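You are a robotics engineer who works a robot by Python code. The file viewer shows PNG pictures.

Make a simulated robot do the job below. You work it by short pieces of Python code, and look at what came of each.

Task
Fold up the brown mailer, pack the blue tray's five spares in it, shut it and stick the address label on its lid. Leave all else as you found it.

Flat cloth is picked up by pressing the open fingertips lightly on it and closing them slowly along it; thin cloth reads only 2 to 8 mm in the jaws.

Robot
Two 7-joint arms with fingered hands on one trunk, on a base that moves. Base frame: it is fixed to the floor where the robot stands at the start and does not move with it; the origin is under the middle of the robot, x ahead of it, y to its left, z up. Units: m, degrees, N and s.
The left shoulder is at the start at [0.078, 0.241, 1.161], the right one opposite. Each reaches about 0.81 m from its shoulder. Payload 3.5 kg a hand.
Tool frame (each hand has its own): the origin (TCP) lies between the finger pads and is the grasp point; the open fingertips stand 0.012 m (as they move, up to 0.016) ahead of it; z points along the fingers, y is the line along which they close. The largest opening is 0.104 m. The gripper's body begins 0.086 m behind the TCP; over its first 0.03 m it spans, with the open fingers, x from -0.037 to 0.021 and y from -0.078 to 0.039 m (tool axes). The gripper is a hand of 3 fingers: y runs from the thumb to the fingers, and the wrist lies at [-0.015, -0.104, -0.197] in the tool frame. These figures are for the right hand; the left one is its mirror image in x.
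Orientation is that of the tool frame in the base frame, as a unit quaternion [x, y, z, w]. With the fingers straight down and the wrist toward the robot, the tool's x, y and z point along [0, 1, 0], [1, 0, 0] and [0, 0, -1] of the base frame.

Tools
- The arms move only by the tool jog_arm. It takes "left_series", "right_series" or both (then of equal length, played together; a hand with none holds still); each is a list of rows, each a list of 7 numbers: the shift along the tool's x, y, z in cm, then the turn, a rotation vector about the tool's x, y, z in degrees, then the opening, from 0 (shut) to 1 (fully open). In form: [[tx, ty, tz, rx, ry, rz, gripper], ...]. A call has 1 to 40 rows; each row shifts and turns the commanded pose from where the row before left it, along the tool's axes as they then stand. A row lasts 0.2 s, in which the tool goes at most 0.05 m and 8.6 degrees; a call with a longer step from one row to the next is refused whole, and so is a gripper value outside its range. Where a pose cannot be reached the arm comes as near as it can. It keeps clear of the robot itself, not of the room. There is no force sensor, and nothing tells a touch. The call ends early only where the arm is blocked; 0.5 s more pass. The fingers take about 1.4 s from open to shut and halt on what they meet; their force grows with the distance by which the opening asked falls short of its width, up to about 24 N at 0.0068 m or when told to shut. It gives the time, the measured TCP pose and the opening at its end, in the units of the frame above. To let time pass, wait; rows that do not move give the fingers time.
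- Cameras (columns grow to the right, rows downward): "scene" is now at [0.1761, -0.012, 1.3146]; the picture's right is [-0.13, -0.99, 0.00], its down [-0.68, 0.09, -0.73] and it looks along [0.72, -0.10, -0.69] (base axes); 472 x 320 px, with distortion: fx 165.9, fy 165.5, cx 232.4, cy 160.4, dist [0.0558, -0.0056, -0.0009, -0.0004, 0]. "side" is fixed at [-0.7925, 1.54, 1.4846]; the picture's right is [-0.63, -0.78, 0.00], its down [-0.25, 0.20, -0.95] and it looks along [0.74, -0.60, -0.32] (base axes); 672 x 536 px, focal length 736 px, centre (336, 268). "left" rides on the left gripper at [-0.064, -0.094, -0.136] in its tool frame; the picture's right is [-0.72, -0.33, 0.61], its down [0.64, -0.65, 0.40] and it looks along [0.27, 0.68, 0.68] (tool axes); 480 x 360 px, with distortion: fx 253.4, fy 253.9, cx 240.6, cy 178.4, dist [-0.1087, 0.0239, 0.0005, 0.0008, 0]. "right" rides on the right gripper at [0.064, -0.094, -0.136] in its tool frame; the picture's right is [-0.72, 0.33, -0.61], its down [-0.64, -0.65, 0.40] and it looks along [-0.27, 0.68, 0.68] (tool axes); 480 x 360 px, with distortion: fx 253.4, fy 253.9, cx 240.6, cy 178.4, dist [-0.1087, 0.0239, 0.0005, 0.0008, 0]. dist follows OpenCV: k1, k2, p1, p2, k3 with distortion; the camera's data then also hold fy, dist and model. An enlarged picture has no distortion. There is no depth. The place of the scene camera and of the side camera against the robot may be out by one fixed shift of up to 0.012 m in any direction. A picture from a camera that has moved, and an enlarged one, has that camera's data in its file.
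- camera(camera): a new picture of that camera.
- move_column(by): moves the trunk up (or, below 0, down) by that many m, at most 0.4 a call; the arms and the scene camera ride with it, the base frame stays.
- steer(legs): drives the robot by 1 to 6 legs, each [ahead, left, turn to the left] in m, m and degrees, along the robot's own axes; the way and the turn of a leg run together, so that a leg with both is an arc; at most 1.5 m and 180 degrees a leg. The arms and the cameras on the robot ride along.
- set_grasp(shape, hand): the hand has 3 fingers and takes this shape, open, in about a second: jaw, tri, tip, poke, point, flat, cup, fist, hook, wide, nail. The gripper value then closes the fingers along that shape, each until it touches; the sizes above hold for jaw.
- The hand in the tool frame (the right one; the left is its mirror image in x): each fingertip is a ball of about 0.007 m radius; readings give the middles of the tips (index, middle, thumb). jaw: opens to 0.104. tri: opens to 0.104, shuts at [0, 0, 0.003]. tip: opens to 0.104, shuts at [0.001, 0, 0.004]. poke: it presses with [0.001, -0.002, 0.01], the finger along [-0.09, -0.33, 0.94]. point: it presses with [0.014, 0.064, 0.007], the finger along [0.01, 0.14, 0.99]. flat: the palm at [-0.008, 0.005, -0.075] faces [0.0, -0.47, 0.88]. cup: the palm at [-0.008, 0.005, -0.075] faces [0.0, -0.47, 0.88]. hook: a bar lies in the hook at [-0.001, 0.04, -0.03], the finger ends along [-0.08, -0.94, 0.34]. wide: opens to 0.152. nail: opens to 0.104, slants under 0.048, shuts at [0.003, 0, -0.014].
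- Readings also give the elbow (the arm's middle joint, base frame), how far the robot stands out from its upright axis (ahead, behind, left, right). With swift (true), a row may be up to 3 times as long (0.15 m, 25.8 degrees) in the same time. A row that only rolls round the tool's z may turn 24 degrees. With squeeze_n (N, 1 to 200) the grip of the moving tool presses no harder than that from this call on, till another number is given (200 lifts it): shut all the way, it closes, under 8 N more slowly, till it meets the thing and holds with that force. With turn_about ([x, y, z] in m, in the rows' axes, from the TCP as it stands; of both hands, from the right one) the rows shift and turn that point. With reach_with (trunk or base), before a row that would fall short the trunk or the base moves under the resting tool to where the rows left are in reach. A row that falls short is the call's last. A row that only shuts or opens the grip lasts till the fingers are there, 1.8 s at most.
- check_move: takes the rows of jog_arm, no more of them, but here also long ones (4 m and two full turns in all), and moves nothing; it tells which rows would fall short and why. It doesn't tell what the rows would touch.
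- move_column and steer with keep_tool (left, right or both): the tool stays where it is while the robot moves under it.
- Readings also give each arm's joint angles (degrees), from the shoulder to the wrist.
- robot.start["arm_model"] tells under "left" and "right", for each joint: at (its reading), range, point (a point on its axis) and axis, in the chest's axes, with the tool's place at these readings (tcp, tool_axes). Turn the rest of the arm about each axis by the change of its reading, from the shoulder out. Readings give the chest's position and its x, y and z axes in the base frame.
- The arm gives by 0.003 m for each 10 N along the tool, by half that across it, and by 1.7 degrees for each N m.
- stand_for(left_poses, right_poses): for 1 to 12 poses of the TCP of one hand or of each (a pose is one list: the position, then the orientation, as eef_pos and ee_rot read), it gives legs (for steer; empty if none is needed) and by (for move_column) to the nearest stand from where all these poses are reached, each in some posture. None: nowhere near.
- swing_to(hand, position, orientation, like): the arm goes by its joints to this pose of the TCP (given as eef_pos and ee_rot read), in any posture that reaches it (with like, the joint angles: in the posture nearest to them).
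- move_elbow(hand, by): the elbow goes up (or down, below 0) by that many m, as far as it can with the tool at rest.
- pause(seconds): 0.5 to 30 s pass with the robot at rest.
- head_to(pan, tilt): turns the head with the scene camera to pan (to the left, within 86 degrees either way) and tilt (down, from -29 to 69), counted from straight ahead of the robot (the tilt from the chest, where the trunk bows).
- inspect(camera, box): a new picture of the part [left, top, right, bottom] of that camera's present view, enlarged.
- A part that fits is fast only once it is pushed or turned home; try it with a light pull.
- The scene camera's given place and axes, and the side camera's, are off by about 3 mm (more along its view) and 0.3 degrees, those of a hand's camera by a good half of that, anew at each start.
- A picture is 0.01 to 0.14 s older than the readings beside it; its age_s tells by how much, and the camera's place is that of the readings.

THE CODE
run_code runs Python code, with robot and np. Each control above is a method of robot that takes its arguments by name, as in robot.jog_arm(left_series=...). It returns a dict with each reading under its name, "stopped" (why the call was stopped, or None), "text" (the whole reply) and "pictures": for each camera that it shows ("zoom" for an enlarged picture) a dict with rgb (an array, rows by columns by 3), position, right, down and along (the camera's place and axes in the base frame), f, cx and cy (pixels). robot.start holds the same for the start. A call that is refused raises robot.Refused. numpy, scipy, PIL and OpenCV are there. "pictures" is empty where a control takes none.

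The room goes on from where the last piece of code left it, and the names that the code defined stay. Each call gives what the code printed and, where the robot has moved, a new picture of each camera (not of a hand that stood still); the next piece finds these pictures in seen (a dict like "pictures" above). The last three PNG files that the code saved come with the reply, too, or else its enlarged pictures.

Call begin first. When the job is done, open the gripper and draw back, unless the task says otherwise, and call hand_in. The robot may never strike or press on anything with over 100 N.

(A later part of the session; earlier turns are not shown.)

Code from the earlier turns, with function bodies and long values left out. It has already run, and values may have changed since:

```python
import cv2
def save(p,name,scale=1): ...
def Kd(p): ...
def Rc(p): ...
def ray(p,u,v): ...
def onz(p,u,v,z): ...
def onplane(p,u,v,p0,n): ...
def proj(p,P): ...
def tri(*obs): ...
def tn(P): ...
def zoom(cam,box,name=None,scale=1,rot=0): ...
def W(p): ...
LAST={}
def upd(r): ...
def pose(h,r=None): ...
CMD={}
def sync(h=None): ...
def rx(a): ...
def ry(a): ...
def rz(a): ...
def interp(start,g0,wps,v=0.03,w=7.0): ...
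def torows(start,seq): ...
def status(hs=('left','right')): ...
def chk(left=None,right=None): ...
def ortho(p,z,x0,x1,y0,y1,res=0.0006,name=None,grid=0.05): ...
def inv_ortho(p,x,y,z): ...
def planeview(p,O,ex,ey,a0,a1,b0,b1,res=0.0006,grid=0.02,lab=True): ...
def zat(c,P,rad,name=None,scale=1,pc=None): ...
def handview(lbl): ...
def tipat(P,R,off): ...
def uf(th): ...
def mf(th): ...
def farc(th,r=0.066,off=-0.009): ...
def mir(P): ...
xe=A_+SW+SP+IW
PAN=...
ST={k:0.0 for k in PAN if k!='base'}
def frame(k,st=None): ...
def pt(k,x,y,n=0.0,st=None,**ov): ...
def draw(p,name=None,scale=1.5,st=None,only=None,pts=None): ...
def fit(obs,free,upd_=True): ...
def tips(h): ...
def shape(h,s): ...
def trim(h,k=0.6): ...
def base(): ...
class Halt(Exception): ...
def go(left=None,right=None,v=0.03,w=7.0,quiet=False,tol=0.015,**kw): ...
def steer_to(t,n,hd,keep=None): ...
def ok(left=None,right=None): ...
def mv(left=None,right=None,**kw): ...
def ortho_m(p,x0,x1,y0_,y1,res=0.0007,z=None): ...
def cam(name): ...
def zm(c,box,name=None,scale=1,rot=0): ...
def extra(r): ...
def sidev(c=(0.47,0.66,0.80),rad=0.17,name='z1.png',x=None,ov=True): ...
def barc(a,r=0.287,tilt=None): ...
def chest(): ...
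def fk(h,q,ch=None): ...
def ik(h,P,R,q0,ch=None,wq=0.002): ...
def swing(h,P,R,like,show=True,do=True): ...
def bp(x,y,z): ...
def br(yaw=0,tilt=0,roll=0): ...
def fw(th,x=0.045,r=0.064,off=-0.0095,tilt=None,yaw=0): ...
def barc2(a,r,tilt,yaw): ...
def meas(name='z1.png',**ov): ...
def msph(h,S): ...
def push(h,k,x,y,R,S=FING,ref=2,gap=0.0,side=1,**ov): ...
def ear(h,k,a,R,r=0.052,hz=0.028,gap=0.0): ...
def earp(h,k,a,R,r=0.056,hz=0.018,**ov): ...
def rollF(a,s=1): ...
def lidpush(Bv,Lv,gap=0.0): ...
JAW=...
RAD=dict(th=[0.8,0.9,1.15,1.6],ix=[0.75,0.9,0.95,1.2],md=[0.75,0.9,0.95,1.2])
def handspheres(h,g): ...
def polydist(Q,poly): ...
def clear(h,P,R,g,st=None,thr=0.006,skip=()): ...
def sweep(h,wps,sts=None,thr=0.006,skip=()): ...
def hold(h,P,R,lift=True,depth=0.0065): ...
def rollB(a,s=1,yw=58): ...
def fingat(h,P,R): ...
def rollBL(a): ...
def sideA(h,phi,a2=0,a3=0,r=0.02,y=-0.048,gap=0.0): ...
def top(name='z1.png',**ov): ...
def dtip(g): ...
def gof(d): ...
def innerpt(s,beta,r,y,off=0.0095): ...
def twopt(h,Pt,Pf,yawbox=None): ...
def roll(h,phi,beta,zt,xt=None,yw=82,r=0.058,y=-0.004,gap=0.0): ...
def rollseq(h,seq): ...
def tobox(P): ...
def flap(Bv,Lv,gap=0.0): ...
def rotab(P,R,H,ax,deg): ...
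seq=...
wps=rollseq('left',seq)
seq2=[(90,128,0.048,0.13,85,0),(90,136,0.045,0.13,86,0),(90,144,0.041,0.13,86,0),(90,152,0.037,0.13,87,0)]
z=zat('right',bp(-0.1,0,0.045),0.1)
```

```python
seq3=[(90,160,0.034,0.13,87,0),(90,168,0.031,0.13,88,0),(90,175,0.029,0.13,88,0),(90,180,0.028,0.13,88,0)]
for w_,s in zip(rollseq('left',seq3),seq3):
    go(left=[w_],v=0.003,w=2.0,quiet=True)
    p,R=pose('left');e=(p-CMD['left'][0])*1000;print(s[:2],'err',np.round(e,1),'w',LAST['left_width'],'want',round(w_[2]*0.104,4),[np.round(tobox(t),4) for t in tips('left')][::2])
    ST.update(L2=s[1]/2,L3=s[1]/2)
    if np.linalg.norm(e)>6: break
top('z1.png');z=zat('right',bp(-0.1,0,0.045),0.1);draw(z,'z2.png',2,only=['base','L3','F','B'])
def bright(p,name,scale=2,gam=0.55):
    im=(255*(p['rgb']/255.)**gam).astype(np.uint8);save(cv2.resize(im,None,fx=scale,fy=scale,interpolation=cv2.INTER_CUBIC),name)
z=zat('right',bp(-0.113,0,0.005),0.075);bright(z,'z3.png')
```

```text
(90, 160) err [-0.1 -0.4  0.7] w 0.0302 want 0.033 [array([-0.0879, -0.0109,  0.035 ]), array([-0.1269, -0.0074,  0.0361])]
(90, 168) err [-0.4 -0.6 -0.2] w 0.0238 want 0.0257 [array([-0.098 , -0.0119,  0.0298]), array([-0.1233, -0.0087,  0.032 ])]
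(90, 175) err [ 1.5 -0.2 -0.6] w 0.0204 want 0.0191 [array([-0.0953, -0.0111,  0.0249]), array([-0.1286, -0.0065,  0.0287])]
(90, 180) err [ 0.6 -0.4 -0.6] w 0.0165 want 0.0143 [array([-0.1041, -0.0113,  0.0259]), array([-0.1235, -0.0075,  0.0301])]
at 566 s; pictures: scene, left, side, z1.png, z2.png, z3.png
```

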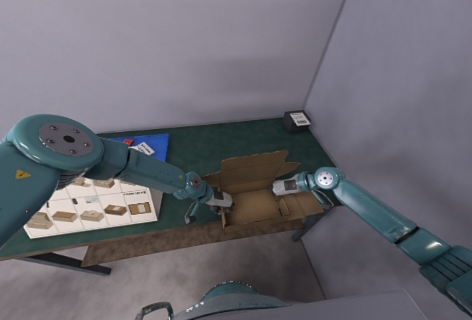

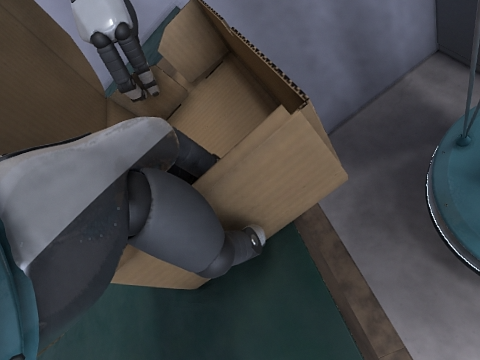

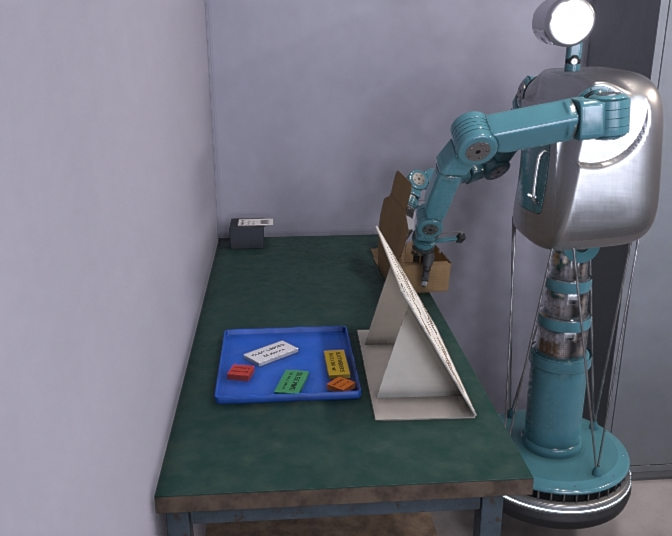

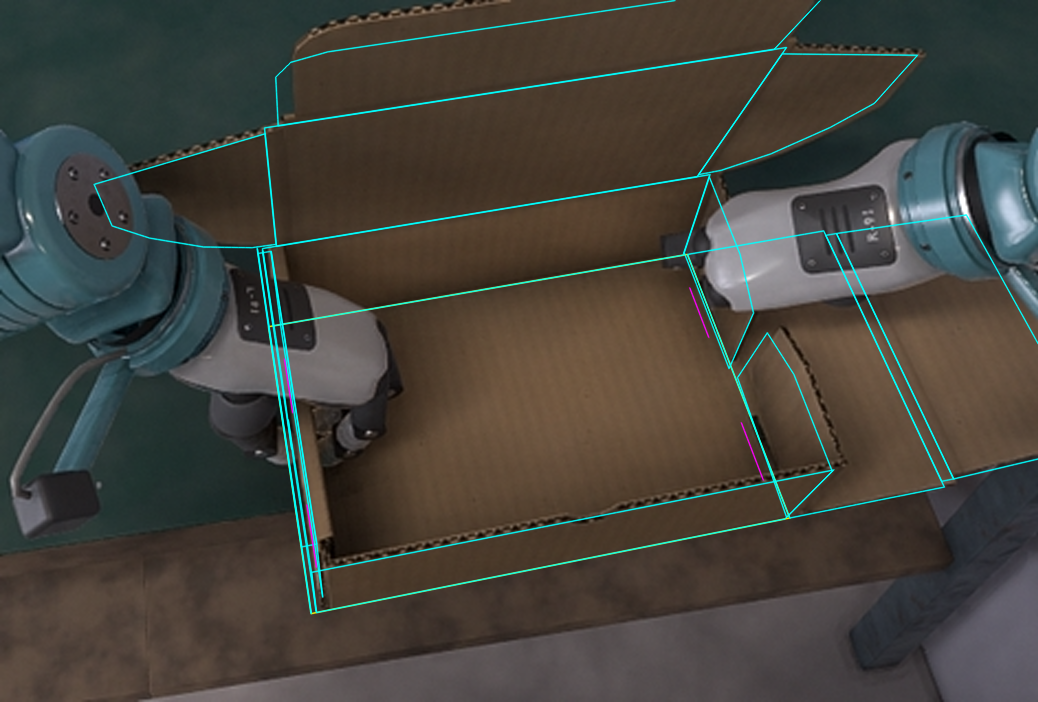

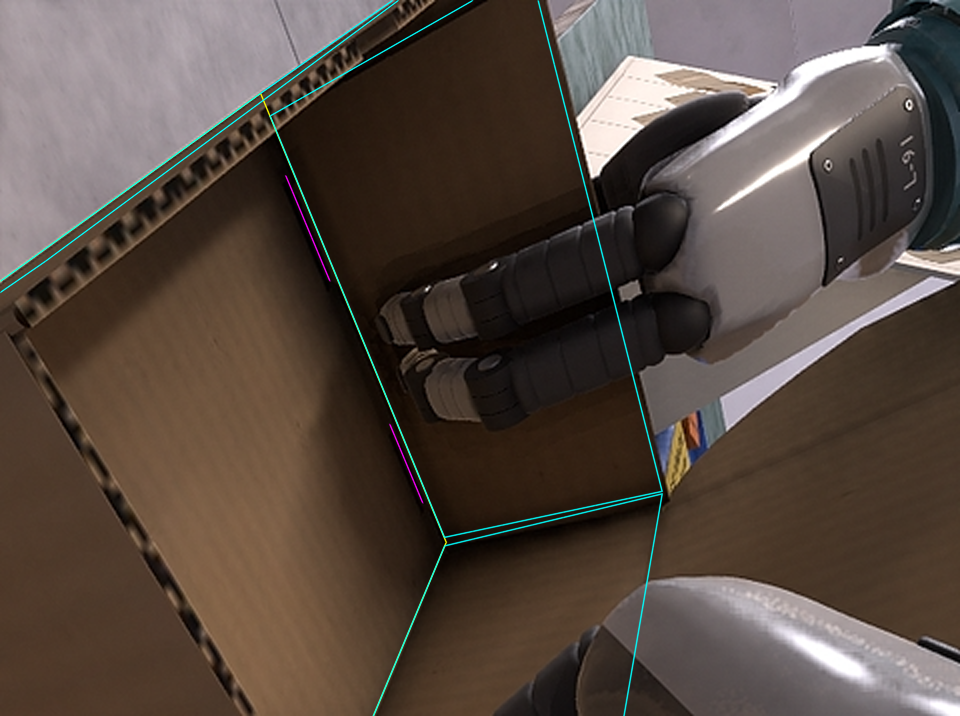

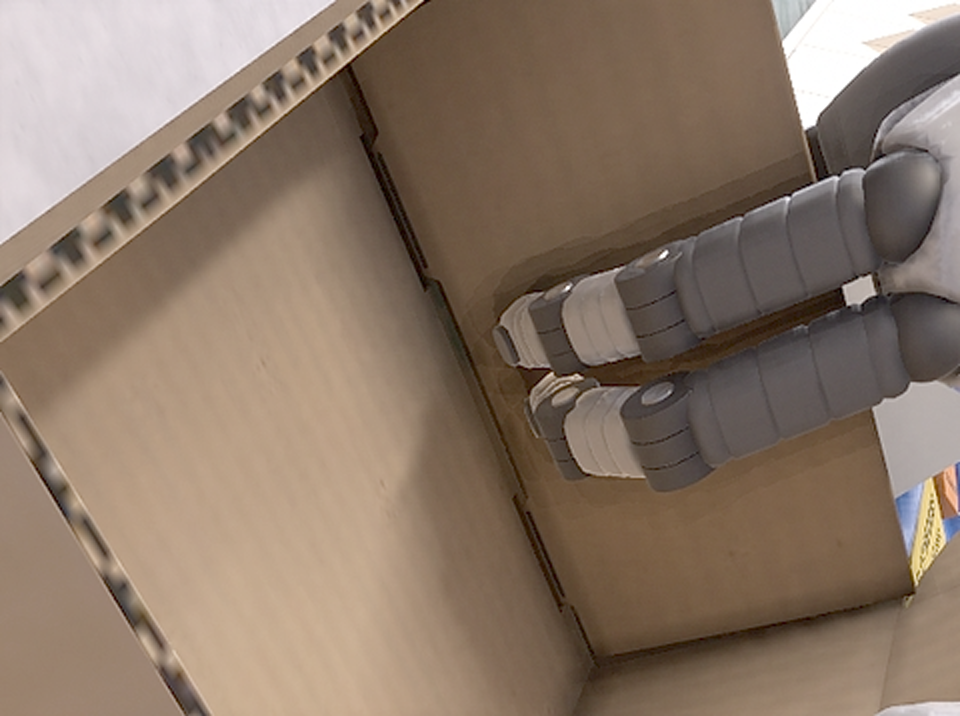

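```python
P,R=CMD['left']
go(left=[(P+[0.003,0,0],R,0.0)],squeeze_n=20)
z=zat('right',bp(-0.113,0,0.005),0.075);bright(z,'z1.png')
P,R=CMD['left']
go(left=[(P,R,0.35)])
z=zat('right',bp(-0.113,0,0.005),0.075);bright(z,'z2.png')
top('z3.png')
```

```text
left pos [0.3597 0.4441 0.7883] err mm [-0.5  0.2 -1.2] rot err [ 0.1 -0.3 -0. ] w 0.0122 elbow [0.12  0.386 1.221] q [89.9, 0.4, -146.3, 79.1, -8.1, 4.5, 99.0]
left pos [0.3604 0.4435 0.7892] err mm [ 0.2 -0.4 -0.3] rot err [ 0.1 -0.3 -0.1] w 0.0357 elbow [0.123 0.385 1.224] q [89.9, 0.3, -146.2, 79.1, -8.1, 4.5, 99.0]
at 569 s; pictures: scene, left, side, z1.png, z2.png, z3.png
```

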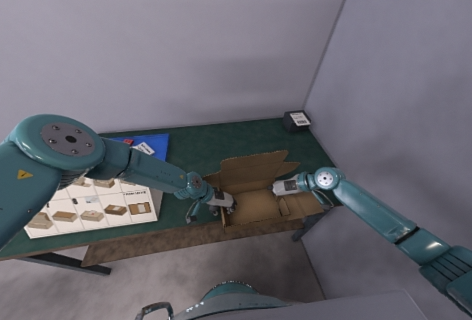

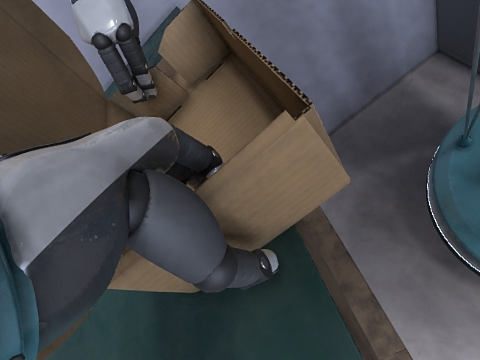

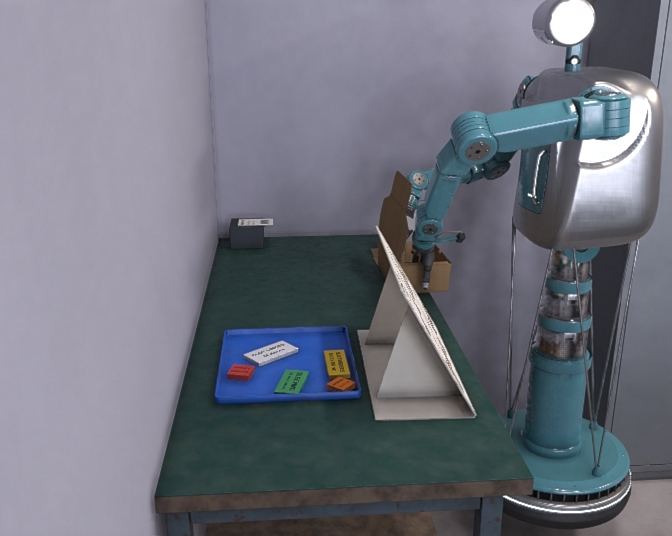

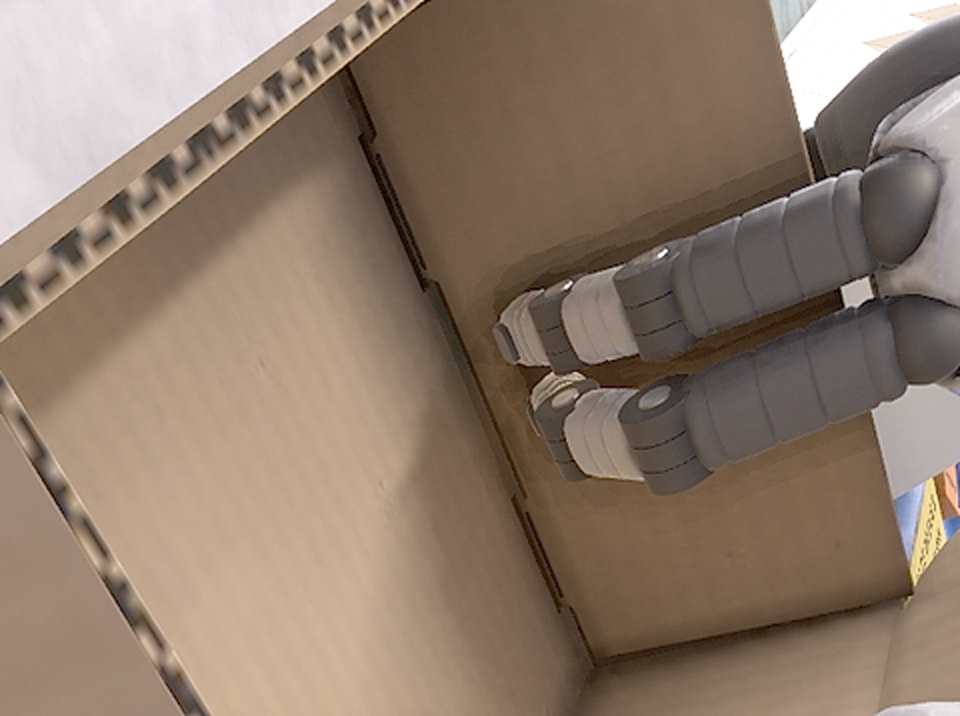

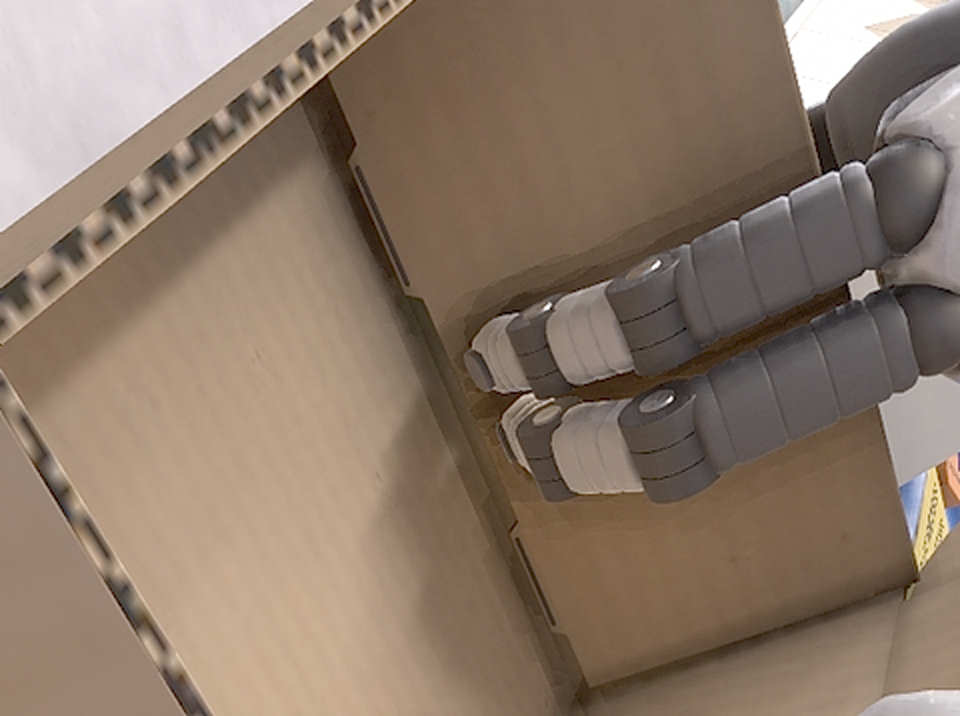

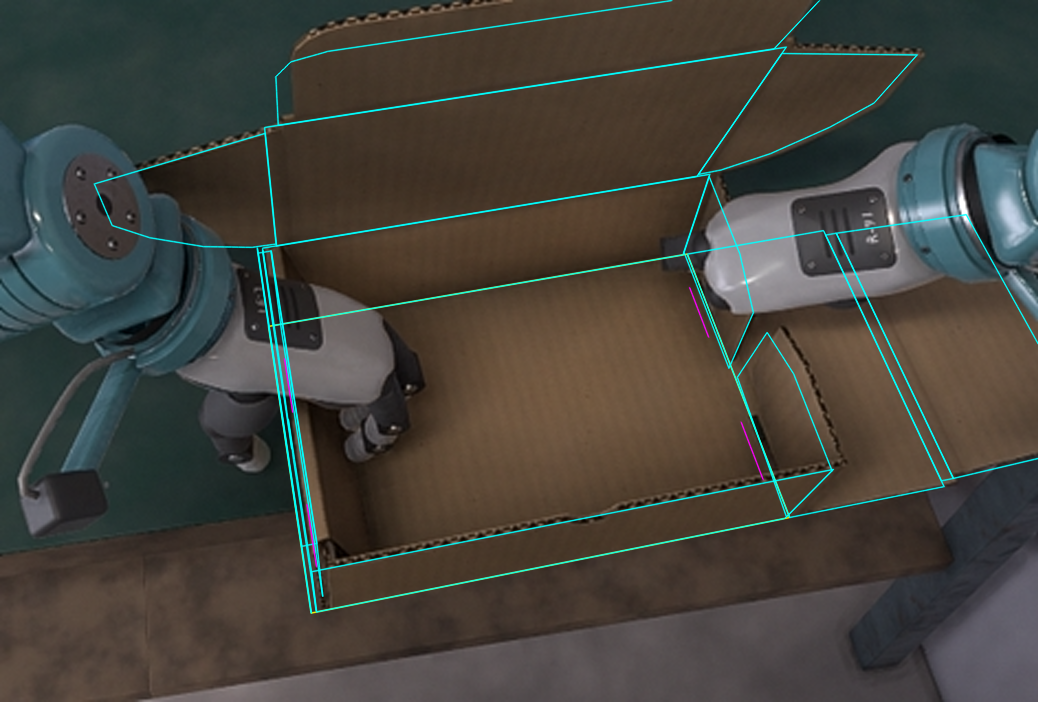

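```python
ST.update(x=0.4795,y=0.4565,F=87,L2=86,L3=86)
zs=zat('scene',bp(-0.11,-0.02,0.05),0.075);draw(zs,'z1.png',2.2,only=['base','L1','L2','L3','F','B'])
zl=zat('left',bp(-0.12,-0.04,0.05),0.06);draw(zl,'z2.png',2,only=['base','L1','L2','L3','F','B'],pts=tips('left'))
zr=zat('right',bp(-0.113,0,0.03),0.09);zz=dict(zr);zz['rgb']=(255*(zr['rgb']/255.)**0.6).astype(np.uint8);draw(zz,'z3.png',2,only=['base','L3','F','B'],pts=tips('left'))
```

```text
at 569 s; pictures: z1.png, z2.png, z3.png
```

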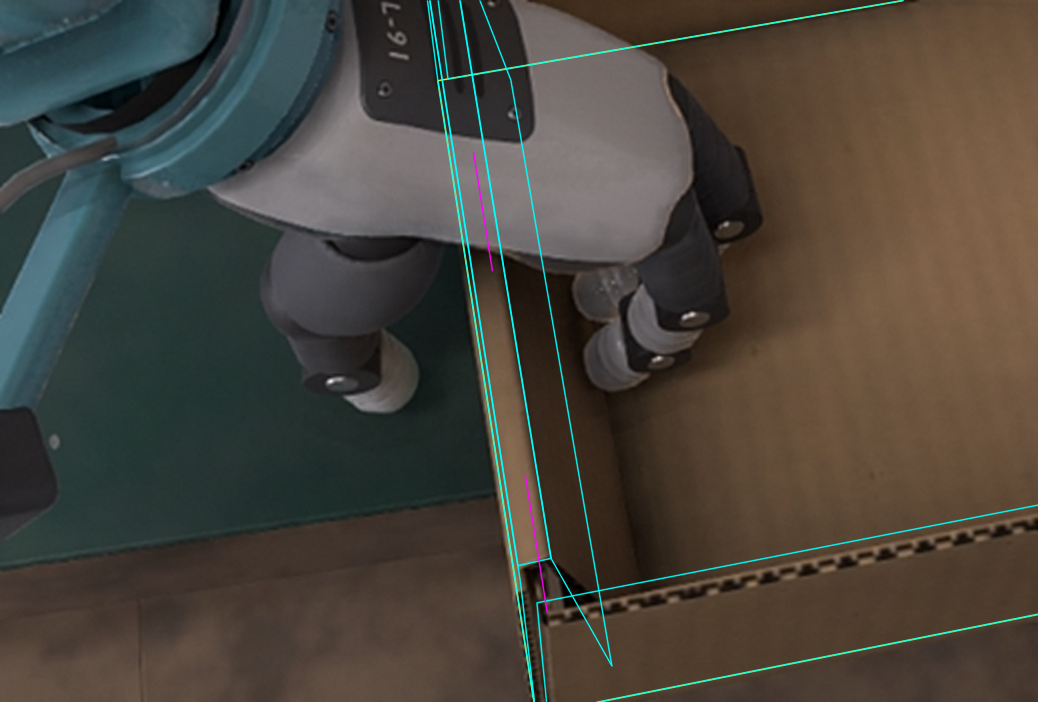

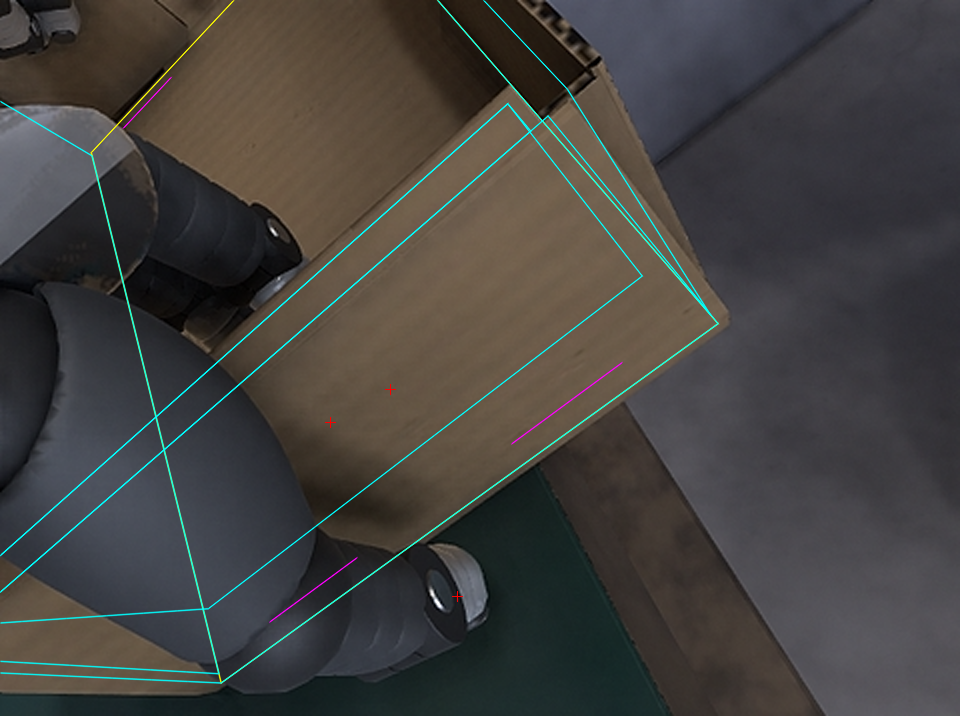

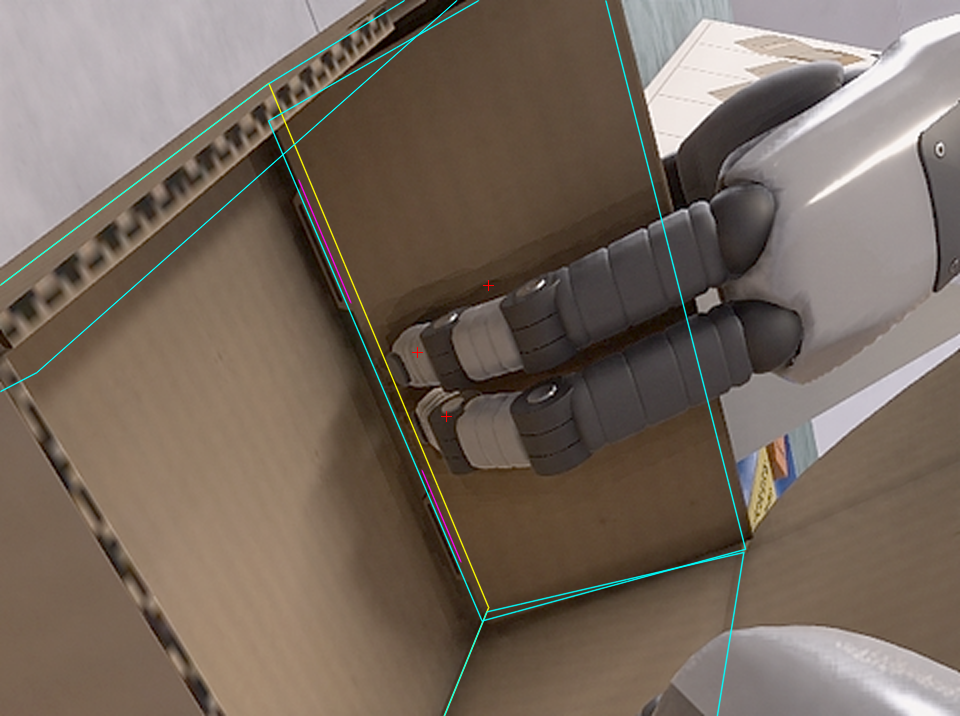

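```python
def br_(p,gam=0.55,scale=1.5):
    im=(255*(p['rgb']/255.)**gam).astype(np.uint8);return cv2.resize(im,None,fx=scale,fy=scale,interpolation=cv2.INTER_CUBIC)
a=zat('right',bp(-0.1,-0.04,0.005),0.03);b=zat('right',bp(-0.1,0.04,0.005),0.03)
save(np.hstack([br_(a),br_(b)]),'z1.png')
a=zat('scene',pt('R3',xe,0.04),0.045);b=zat('scene',pt('R3',xe,-0.04),0.045)
print(a['rgb'].shape,b['rgb'].shape)
save(np.hstack([br_(a,0.8),br_(b,0.8)]),'z2.png')
a=zat('left',pt('R3',xe,-0.0),0.07);b=zat('left',bp(0.113,0.04,0.003),0.04)
save(np.hstack([br_(a,0.8),br_(b,0.8)]),'z3.png')
```

```text
(319, 472, 3) (319, 472, 3)
at 569 s; pictures: z1.png, z2.png, z3.png
```

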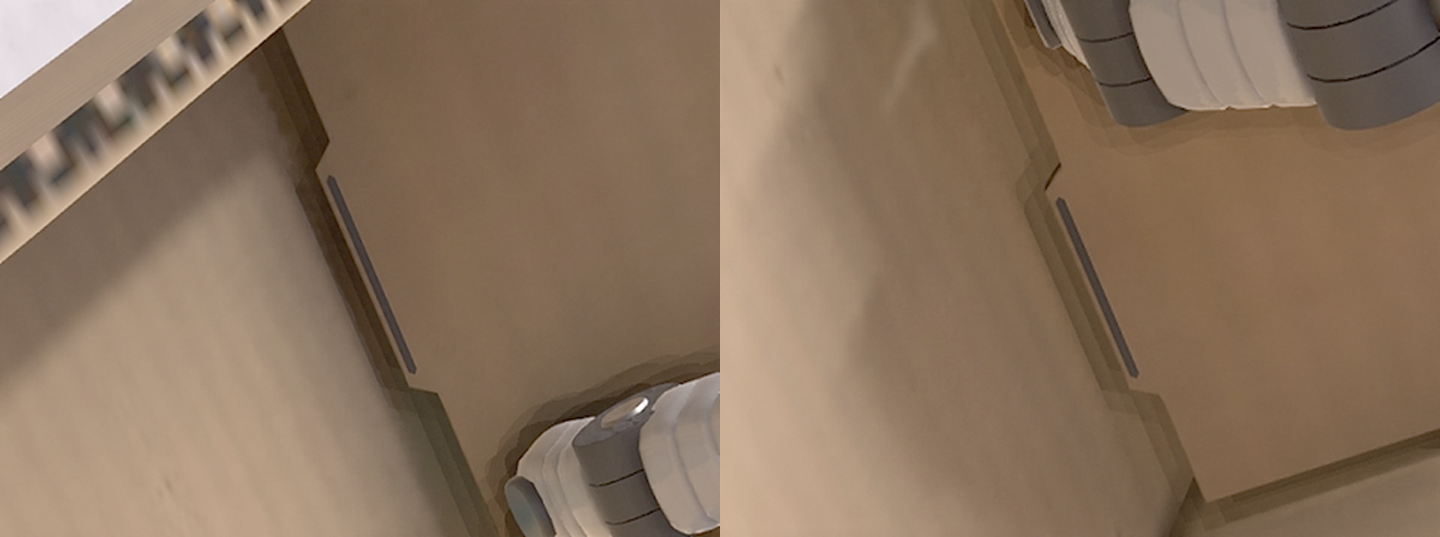

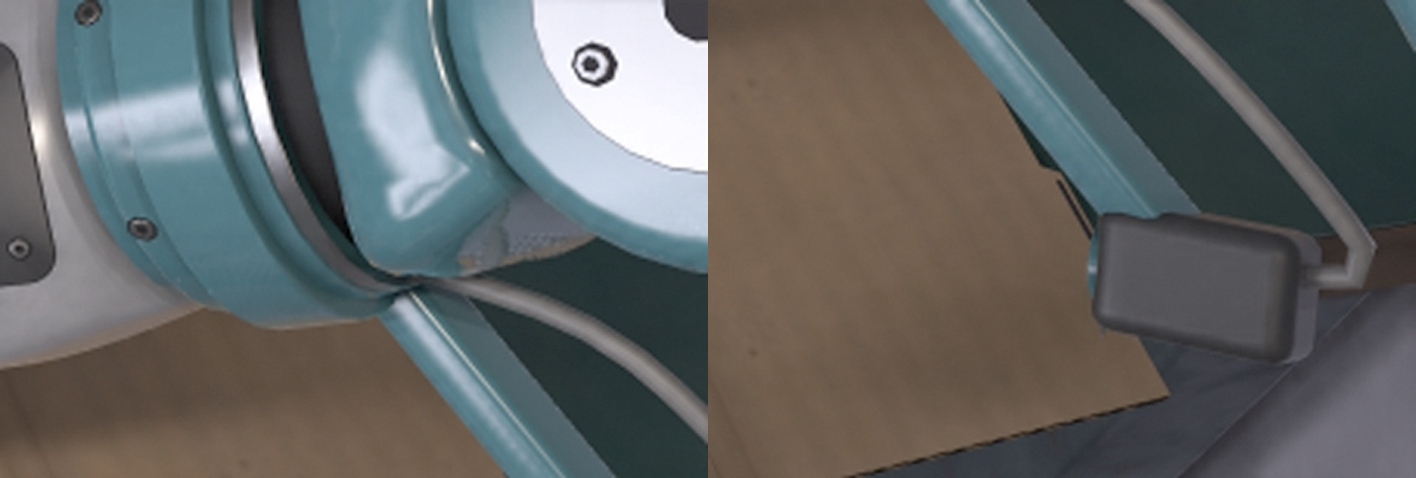

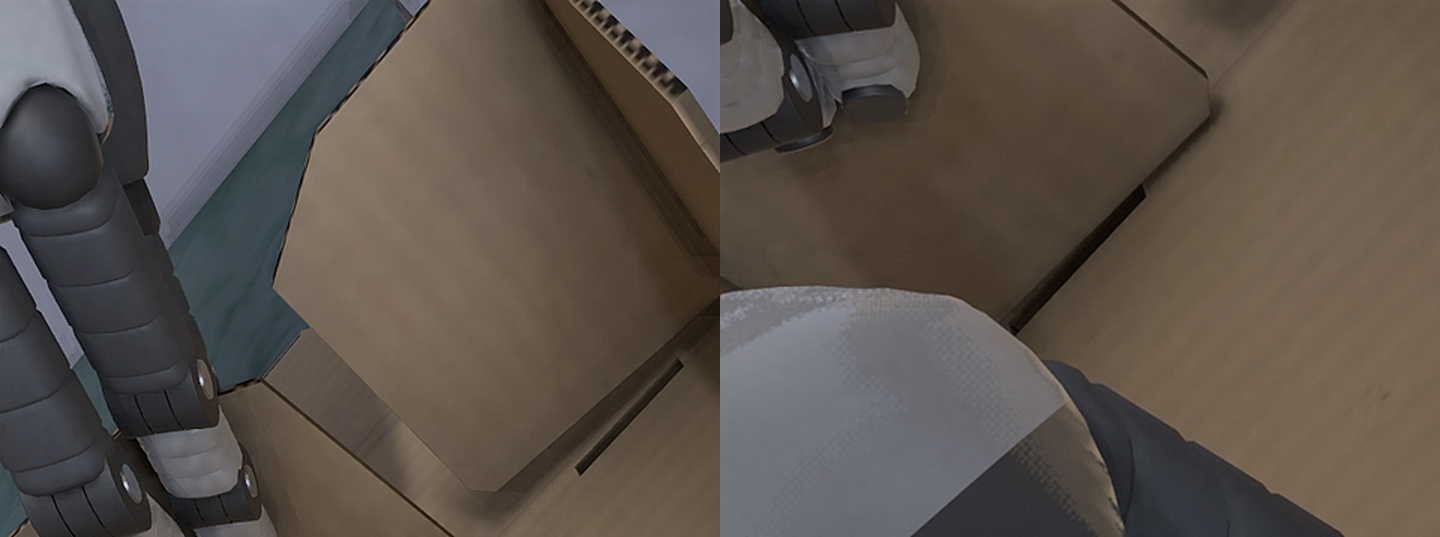

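```python
print(JAW,RAD)
print(tobox(pose('left')[0]))
def detail(h,P,R,g,st,panels):
    nm,C,r=handspheres(h,g);X=P+C@R.T;out={}
    for k in panels:
        Rk,o=frame(k,st);d=polydist((X-o)@Rk,PAN[k][3])-r-0.0015
        for n_,dd in zip(nm,d): out[n_]=min(out.get(n_,1),dd)
    return {k:round(float(v)*1000,1) for k,v in out.items() if v<0.012}
st=dict(ST,L1=90,L2=90,L3=90)
for zt in (0.03,0.024,0.018):
    for tl in (-6.6,0,5,10):
        print(zt,tl,detail('left',bp(-0.1163,-0.005,zt),br(-90,tl),0.08,st,['L1','L2','L3']))
```

```text
{1.0: {'th': [(0, -6.0, -0.2), (0, -5.2, 2.2), (0.2, -4.1, 5.6), (0.5, -2.9, 9.0)], 'ix': [(0.6, 5.8, -0.3), (0.7, 5.3, 1.6), (0.8, 4.5, 4.0), (0.8, 2.6, 8.0)], 'md': [(-1.1, 5.9, -0.4), (-1.2, 6.3, 1.3), (-1.3, 6.1, 4.1), (-1.5, 3.2, 8.2)]}, 0.4: {'th': [(0, -2.55, -0.2), (0, -3.6, 2.0), (0.2, -4.2, 5.5), (0.5, -3.1, 9.0)], 'ix': [(0.6, 2.5, -0.3), (0.7, 3.3, 1.5), (0.8, 4.0, 3.9), (0.8, 2.6, 8.0)], 'md': [(-1.1, 2.7, -0.35), (-1.2, 3.9, 0.7), (-1.3, 5.0, 3.4), (-1.5, 3.2, 8.2)]}, 0.0: {'th': [(0, -0.7, -0.3), (0, -1.4, 2.0), (0.2, -2.6, 5.4), (0.5, -2.3, 9.0)], 'ix': [(0.6, 0.5, -0.4), (0.7, 1.8, 1.5), (0.8, 2.7, 3.9), (0.8, 2.6, 8.0)], 'md': [(-1.1, 0.5, -0.35), (-1.2, 2.2, 0.6), (-1.3, 3.8, 3.0), (-1.5, 3.2, 8.2)]}} {'th': [0.8, 0.9, 1.15, 1.6], 'ix': [0.75, 0.9, 0.95, 1.2], 'md': [0.75, 0.9, 0.95, 1.2]}
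[-0.1196 -0.0072  0.0297]
0.03 -6.6 {'th0': -1.7, 'th1': 2.3, 'th2': 6.8, 'ix0': -3.8, 'ix1': 8.8, 'md0': -3.4}
0.03 0 {'th0': -2.0, 'th1': 4.7, 'ix0': -3.3, 'ix1': 7.2, 'md0': -2.9, 'md1': 11.6}
0.03 5 {'th0': -2.3, 'th1': 6.4, 'ix0': -3.0, 'ix1': 5.8, 'ix2': 8.9, 'md0': -2.6, 'md1': 11.0}
0.03 10 {'th0': -2.6, 'th1': 7.9, 'ix0': -2.8, 'ix1': 4.3, 'ix2': 4.2, 'md0': -2.4, 'md1': 10.1}
0.024 -6.6 {'th0': -1.7, 'th1': 2.3, 'th2': 4.8, 'ix0': -3.8, 'ix1': 8.8, 'md0': -3.4}
0.024 0 {'th0': -2.0, 'th1': 4.7, 'th2': 11.2, 'ix0': -3.3, 'ix1': 7.2, 'md0': -2.9, 'md1': 11.6}
0.024 5 {'th0': -2.3, 'th1': 6.4, 'ix0': -3.0, 'ix1': 5.8, 'ix2': 7.7, 'md0': -2.6, 'md1': 11.0}
0.024 10 {'th0': -2.6, 'th1': 7.9, 'ix0': -2.8, 'ix1': 4.3, 'ix2': 3.4, 'md0': -2.4, 'md1': 10.1, 'md2': 9.9}
0.018 -6.6 {'th0': -1.7, 'th1': 2.3, 'th2': 2.9, 'ix0': -3.8, 'ix1': 8.8, 'md0': -3.4}
0.018 0 {'th0': -2.0, 'th1': 4.7, 'th2': 10.4, 'ix0': -3.3, 'ix1': 7.2, 'ix2': 11.8, 'md0': -2.9, 'md1': 11.6}
0.018 5 {'th0': -2.3, 'th1': 6.4, 'ix0': -3.0, 'ix1': 5.8, 'ix2': 6.0, 'md0': -2.6, 'md1': 11.0, 'palm': 10.9}
0.018 10 {'th0': -2.6, 'th1': 7.9, 'ix0': -2.8, 'ix1': 4.3, 'ix2': 0.5, 'md0': -2.4, 'md1': 10.1, 'md2': 8.0, 'palm': 9.4}
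at 569 s; pictures: none, as the robot has not moved
```

```python
def tabs(name,cam_='right',sx=-1):
    a=zat(cam_,bp(sx*0.108,-0.04,0.005),0.03);b=zat(cam_,bp(sx*0.108,0.04,0.005),0.03)
    save(np.hstack([br_(a),br_(b)]),name);return a,b
R=br(-90,1)
go(left=[(bp(-0.1175,-0.003,0.021),R,0.35)],v=0.003,w=2)
go(left=[(bp(-0.1165,-0.003,0.021),R,0.0)],squeeze_n=200)
upd(robot.pause(seconds=0.7));print(LAST['left_width'],[np.round(tobox(t),4) for t in tips('left')])
t1=tabs('z1.png')
zs=zat('scene',bp(-0.11,-0.02,0.05),0.075);draw(zs,'z2.png',2.2,only=['base','L1','L2','L3','F','B'],st=dict(ST,L2=90,L3=90))
zl=zat('left',bp(-0.12,-0.04,0.05),0.06);draw(zl,'z3.png',2,only=['base','L1','L2','F','B'],pts=tips('left'),st=dict(ST,L2=90,L3=90))
```

```text
left pos [0.3625 0.447  0.7809] err mm [ 0.3 -0.7  0.4] rot err [-0.2  0.2 -0. ] w 0.0364 elbow [0.095 0.383 1.193] q [83.8, 6.0, -139.1, 75.3, -11.9, 8.5, 92.5]
left pos [0.3614 0.4477 0.78  ] err mm [-1.8 -0.1 -0.5] rot err [-0.2  0.2 -0. ] w 0.0185 elbow [0.095 0.383 1.193] q [83.8, 5.9, -139.3, 75.4, -11.9, 8.4, 92.6]
0.0163 [array([-0.104 , -0.0094,  0.0187]), array([-0.1039,  0.0076,  0.0186]), array([-0.1216, -0.0037,  0.0205])]
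at 573 s; pictures: scene, left, side, z1.png, z2.png, z3.png
```

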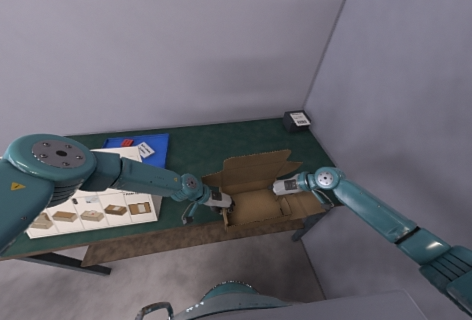

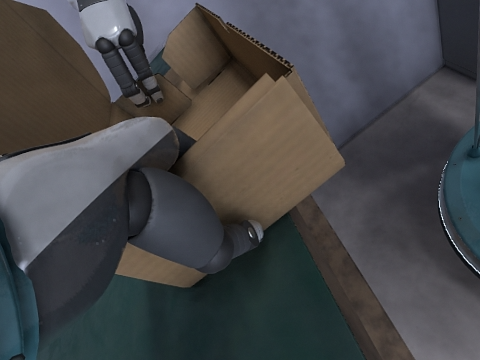

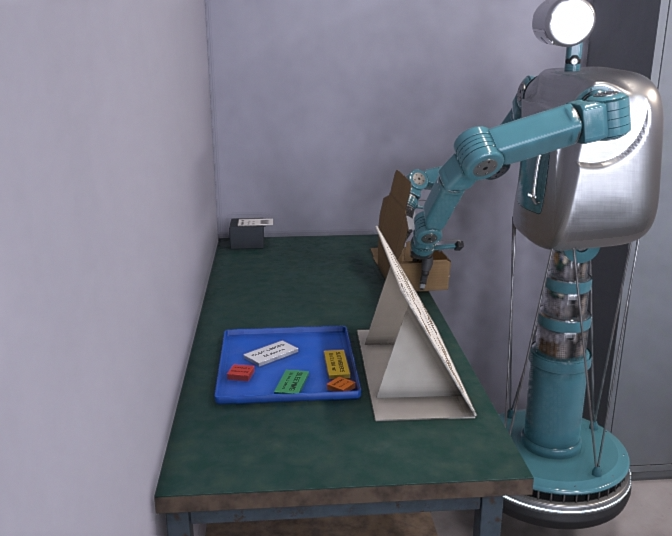

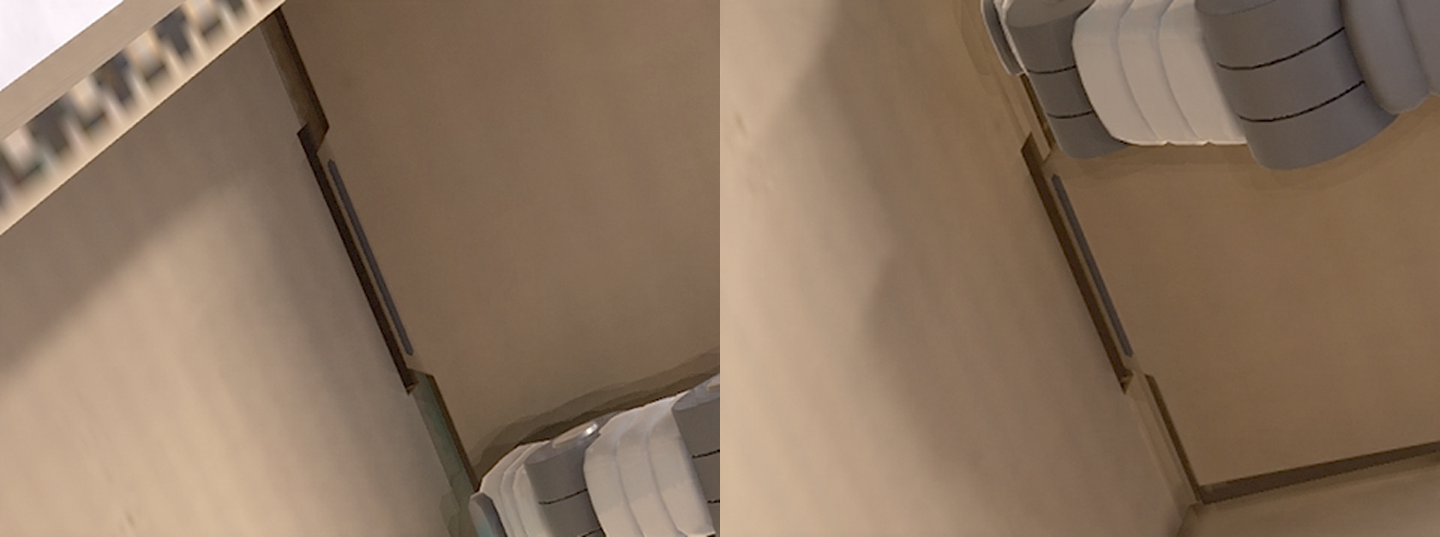

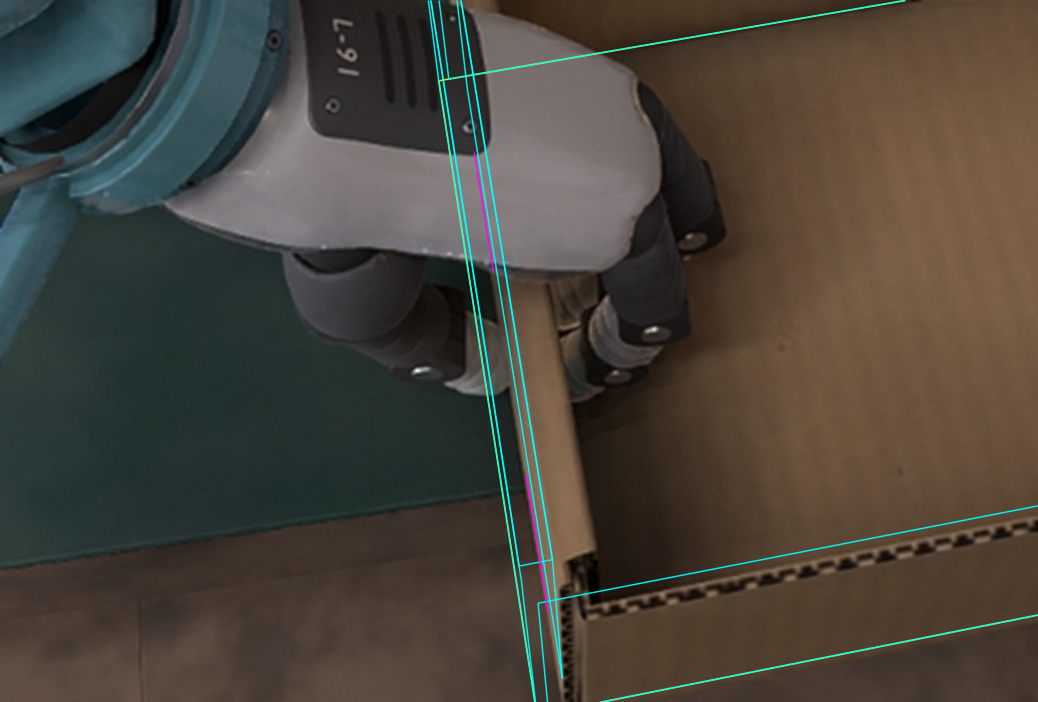

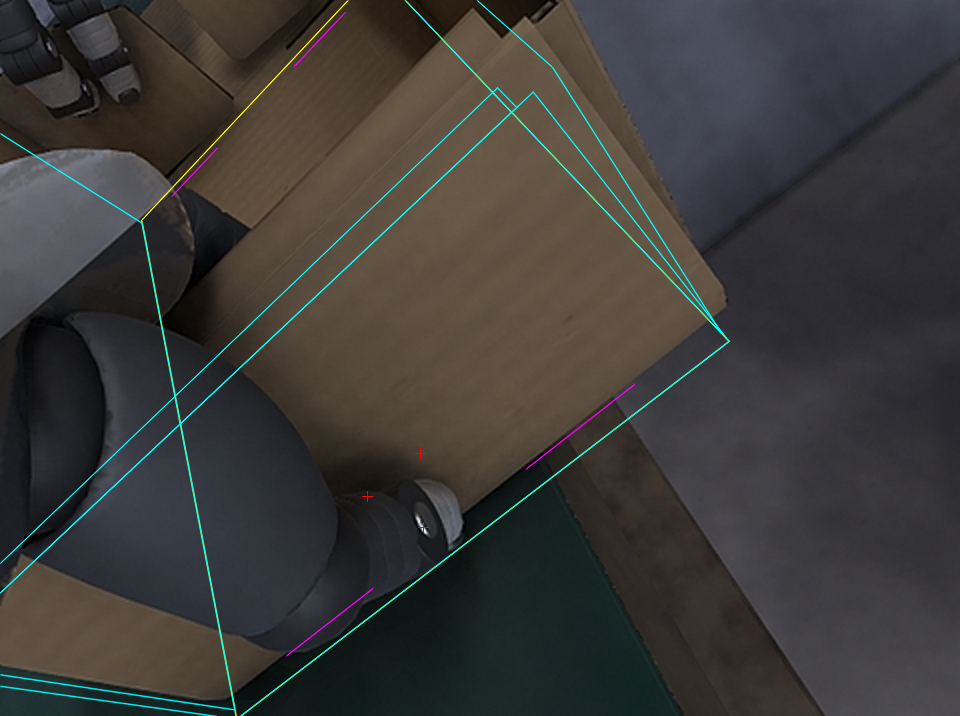

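```python
P,R=CMD['left']
go(left=[(P+[0,0,-0.004],R)],v=0.002)
t1=tabs('z1.png')
P,R=CMD['left']
R2=br(-90,-6)
go(left=[(P+[0,0,-0.002],R2)],v=0.001,w=1.5)
t2=tabs('z2.png')
zl=zat('left',bp(-0.12,-0.04,0.05),0.07);draw(zl,'z3.png',2,only=['base','L1','L2','F','B'],pts=tips('left'),st=dict(ST,L2=90,L3=90))
```

```text
left pos [0.3612 0.4469 0.777 ] err mm [-2.1 -0.9  0.5] rot err [-0.1  0.3  0.1] w 0.0157 elbow [0.095 0.381 1.19 ] q [83.1, 5.8, -139.0, 74.4, -12.0, 8.7, 92.3]
left pos [0.3628 0.4474 0.7772] err mm [-0.5 -0.4  2.7] rot err [ 0.2 -0.   0.2] w 0.0143 elbow [0.137 0.386 1.216] q [88.2, -2.5, -147.7, 74.0, -10.2, 7.6, 101.2]
at 575 s; pictures: scene, left, side, z1.png, z2.png, z3.png
```

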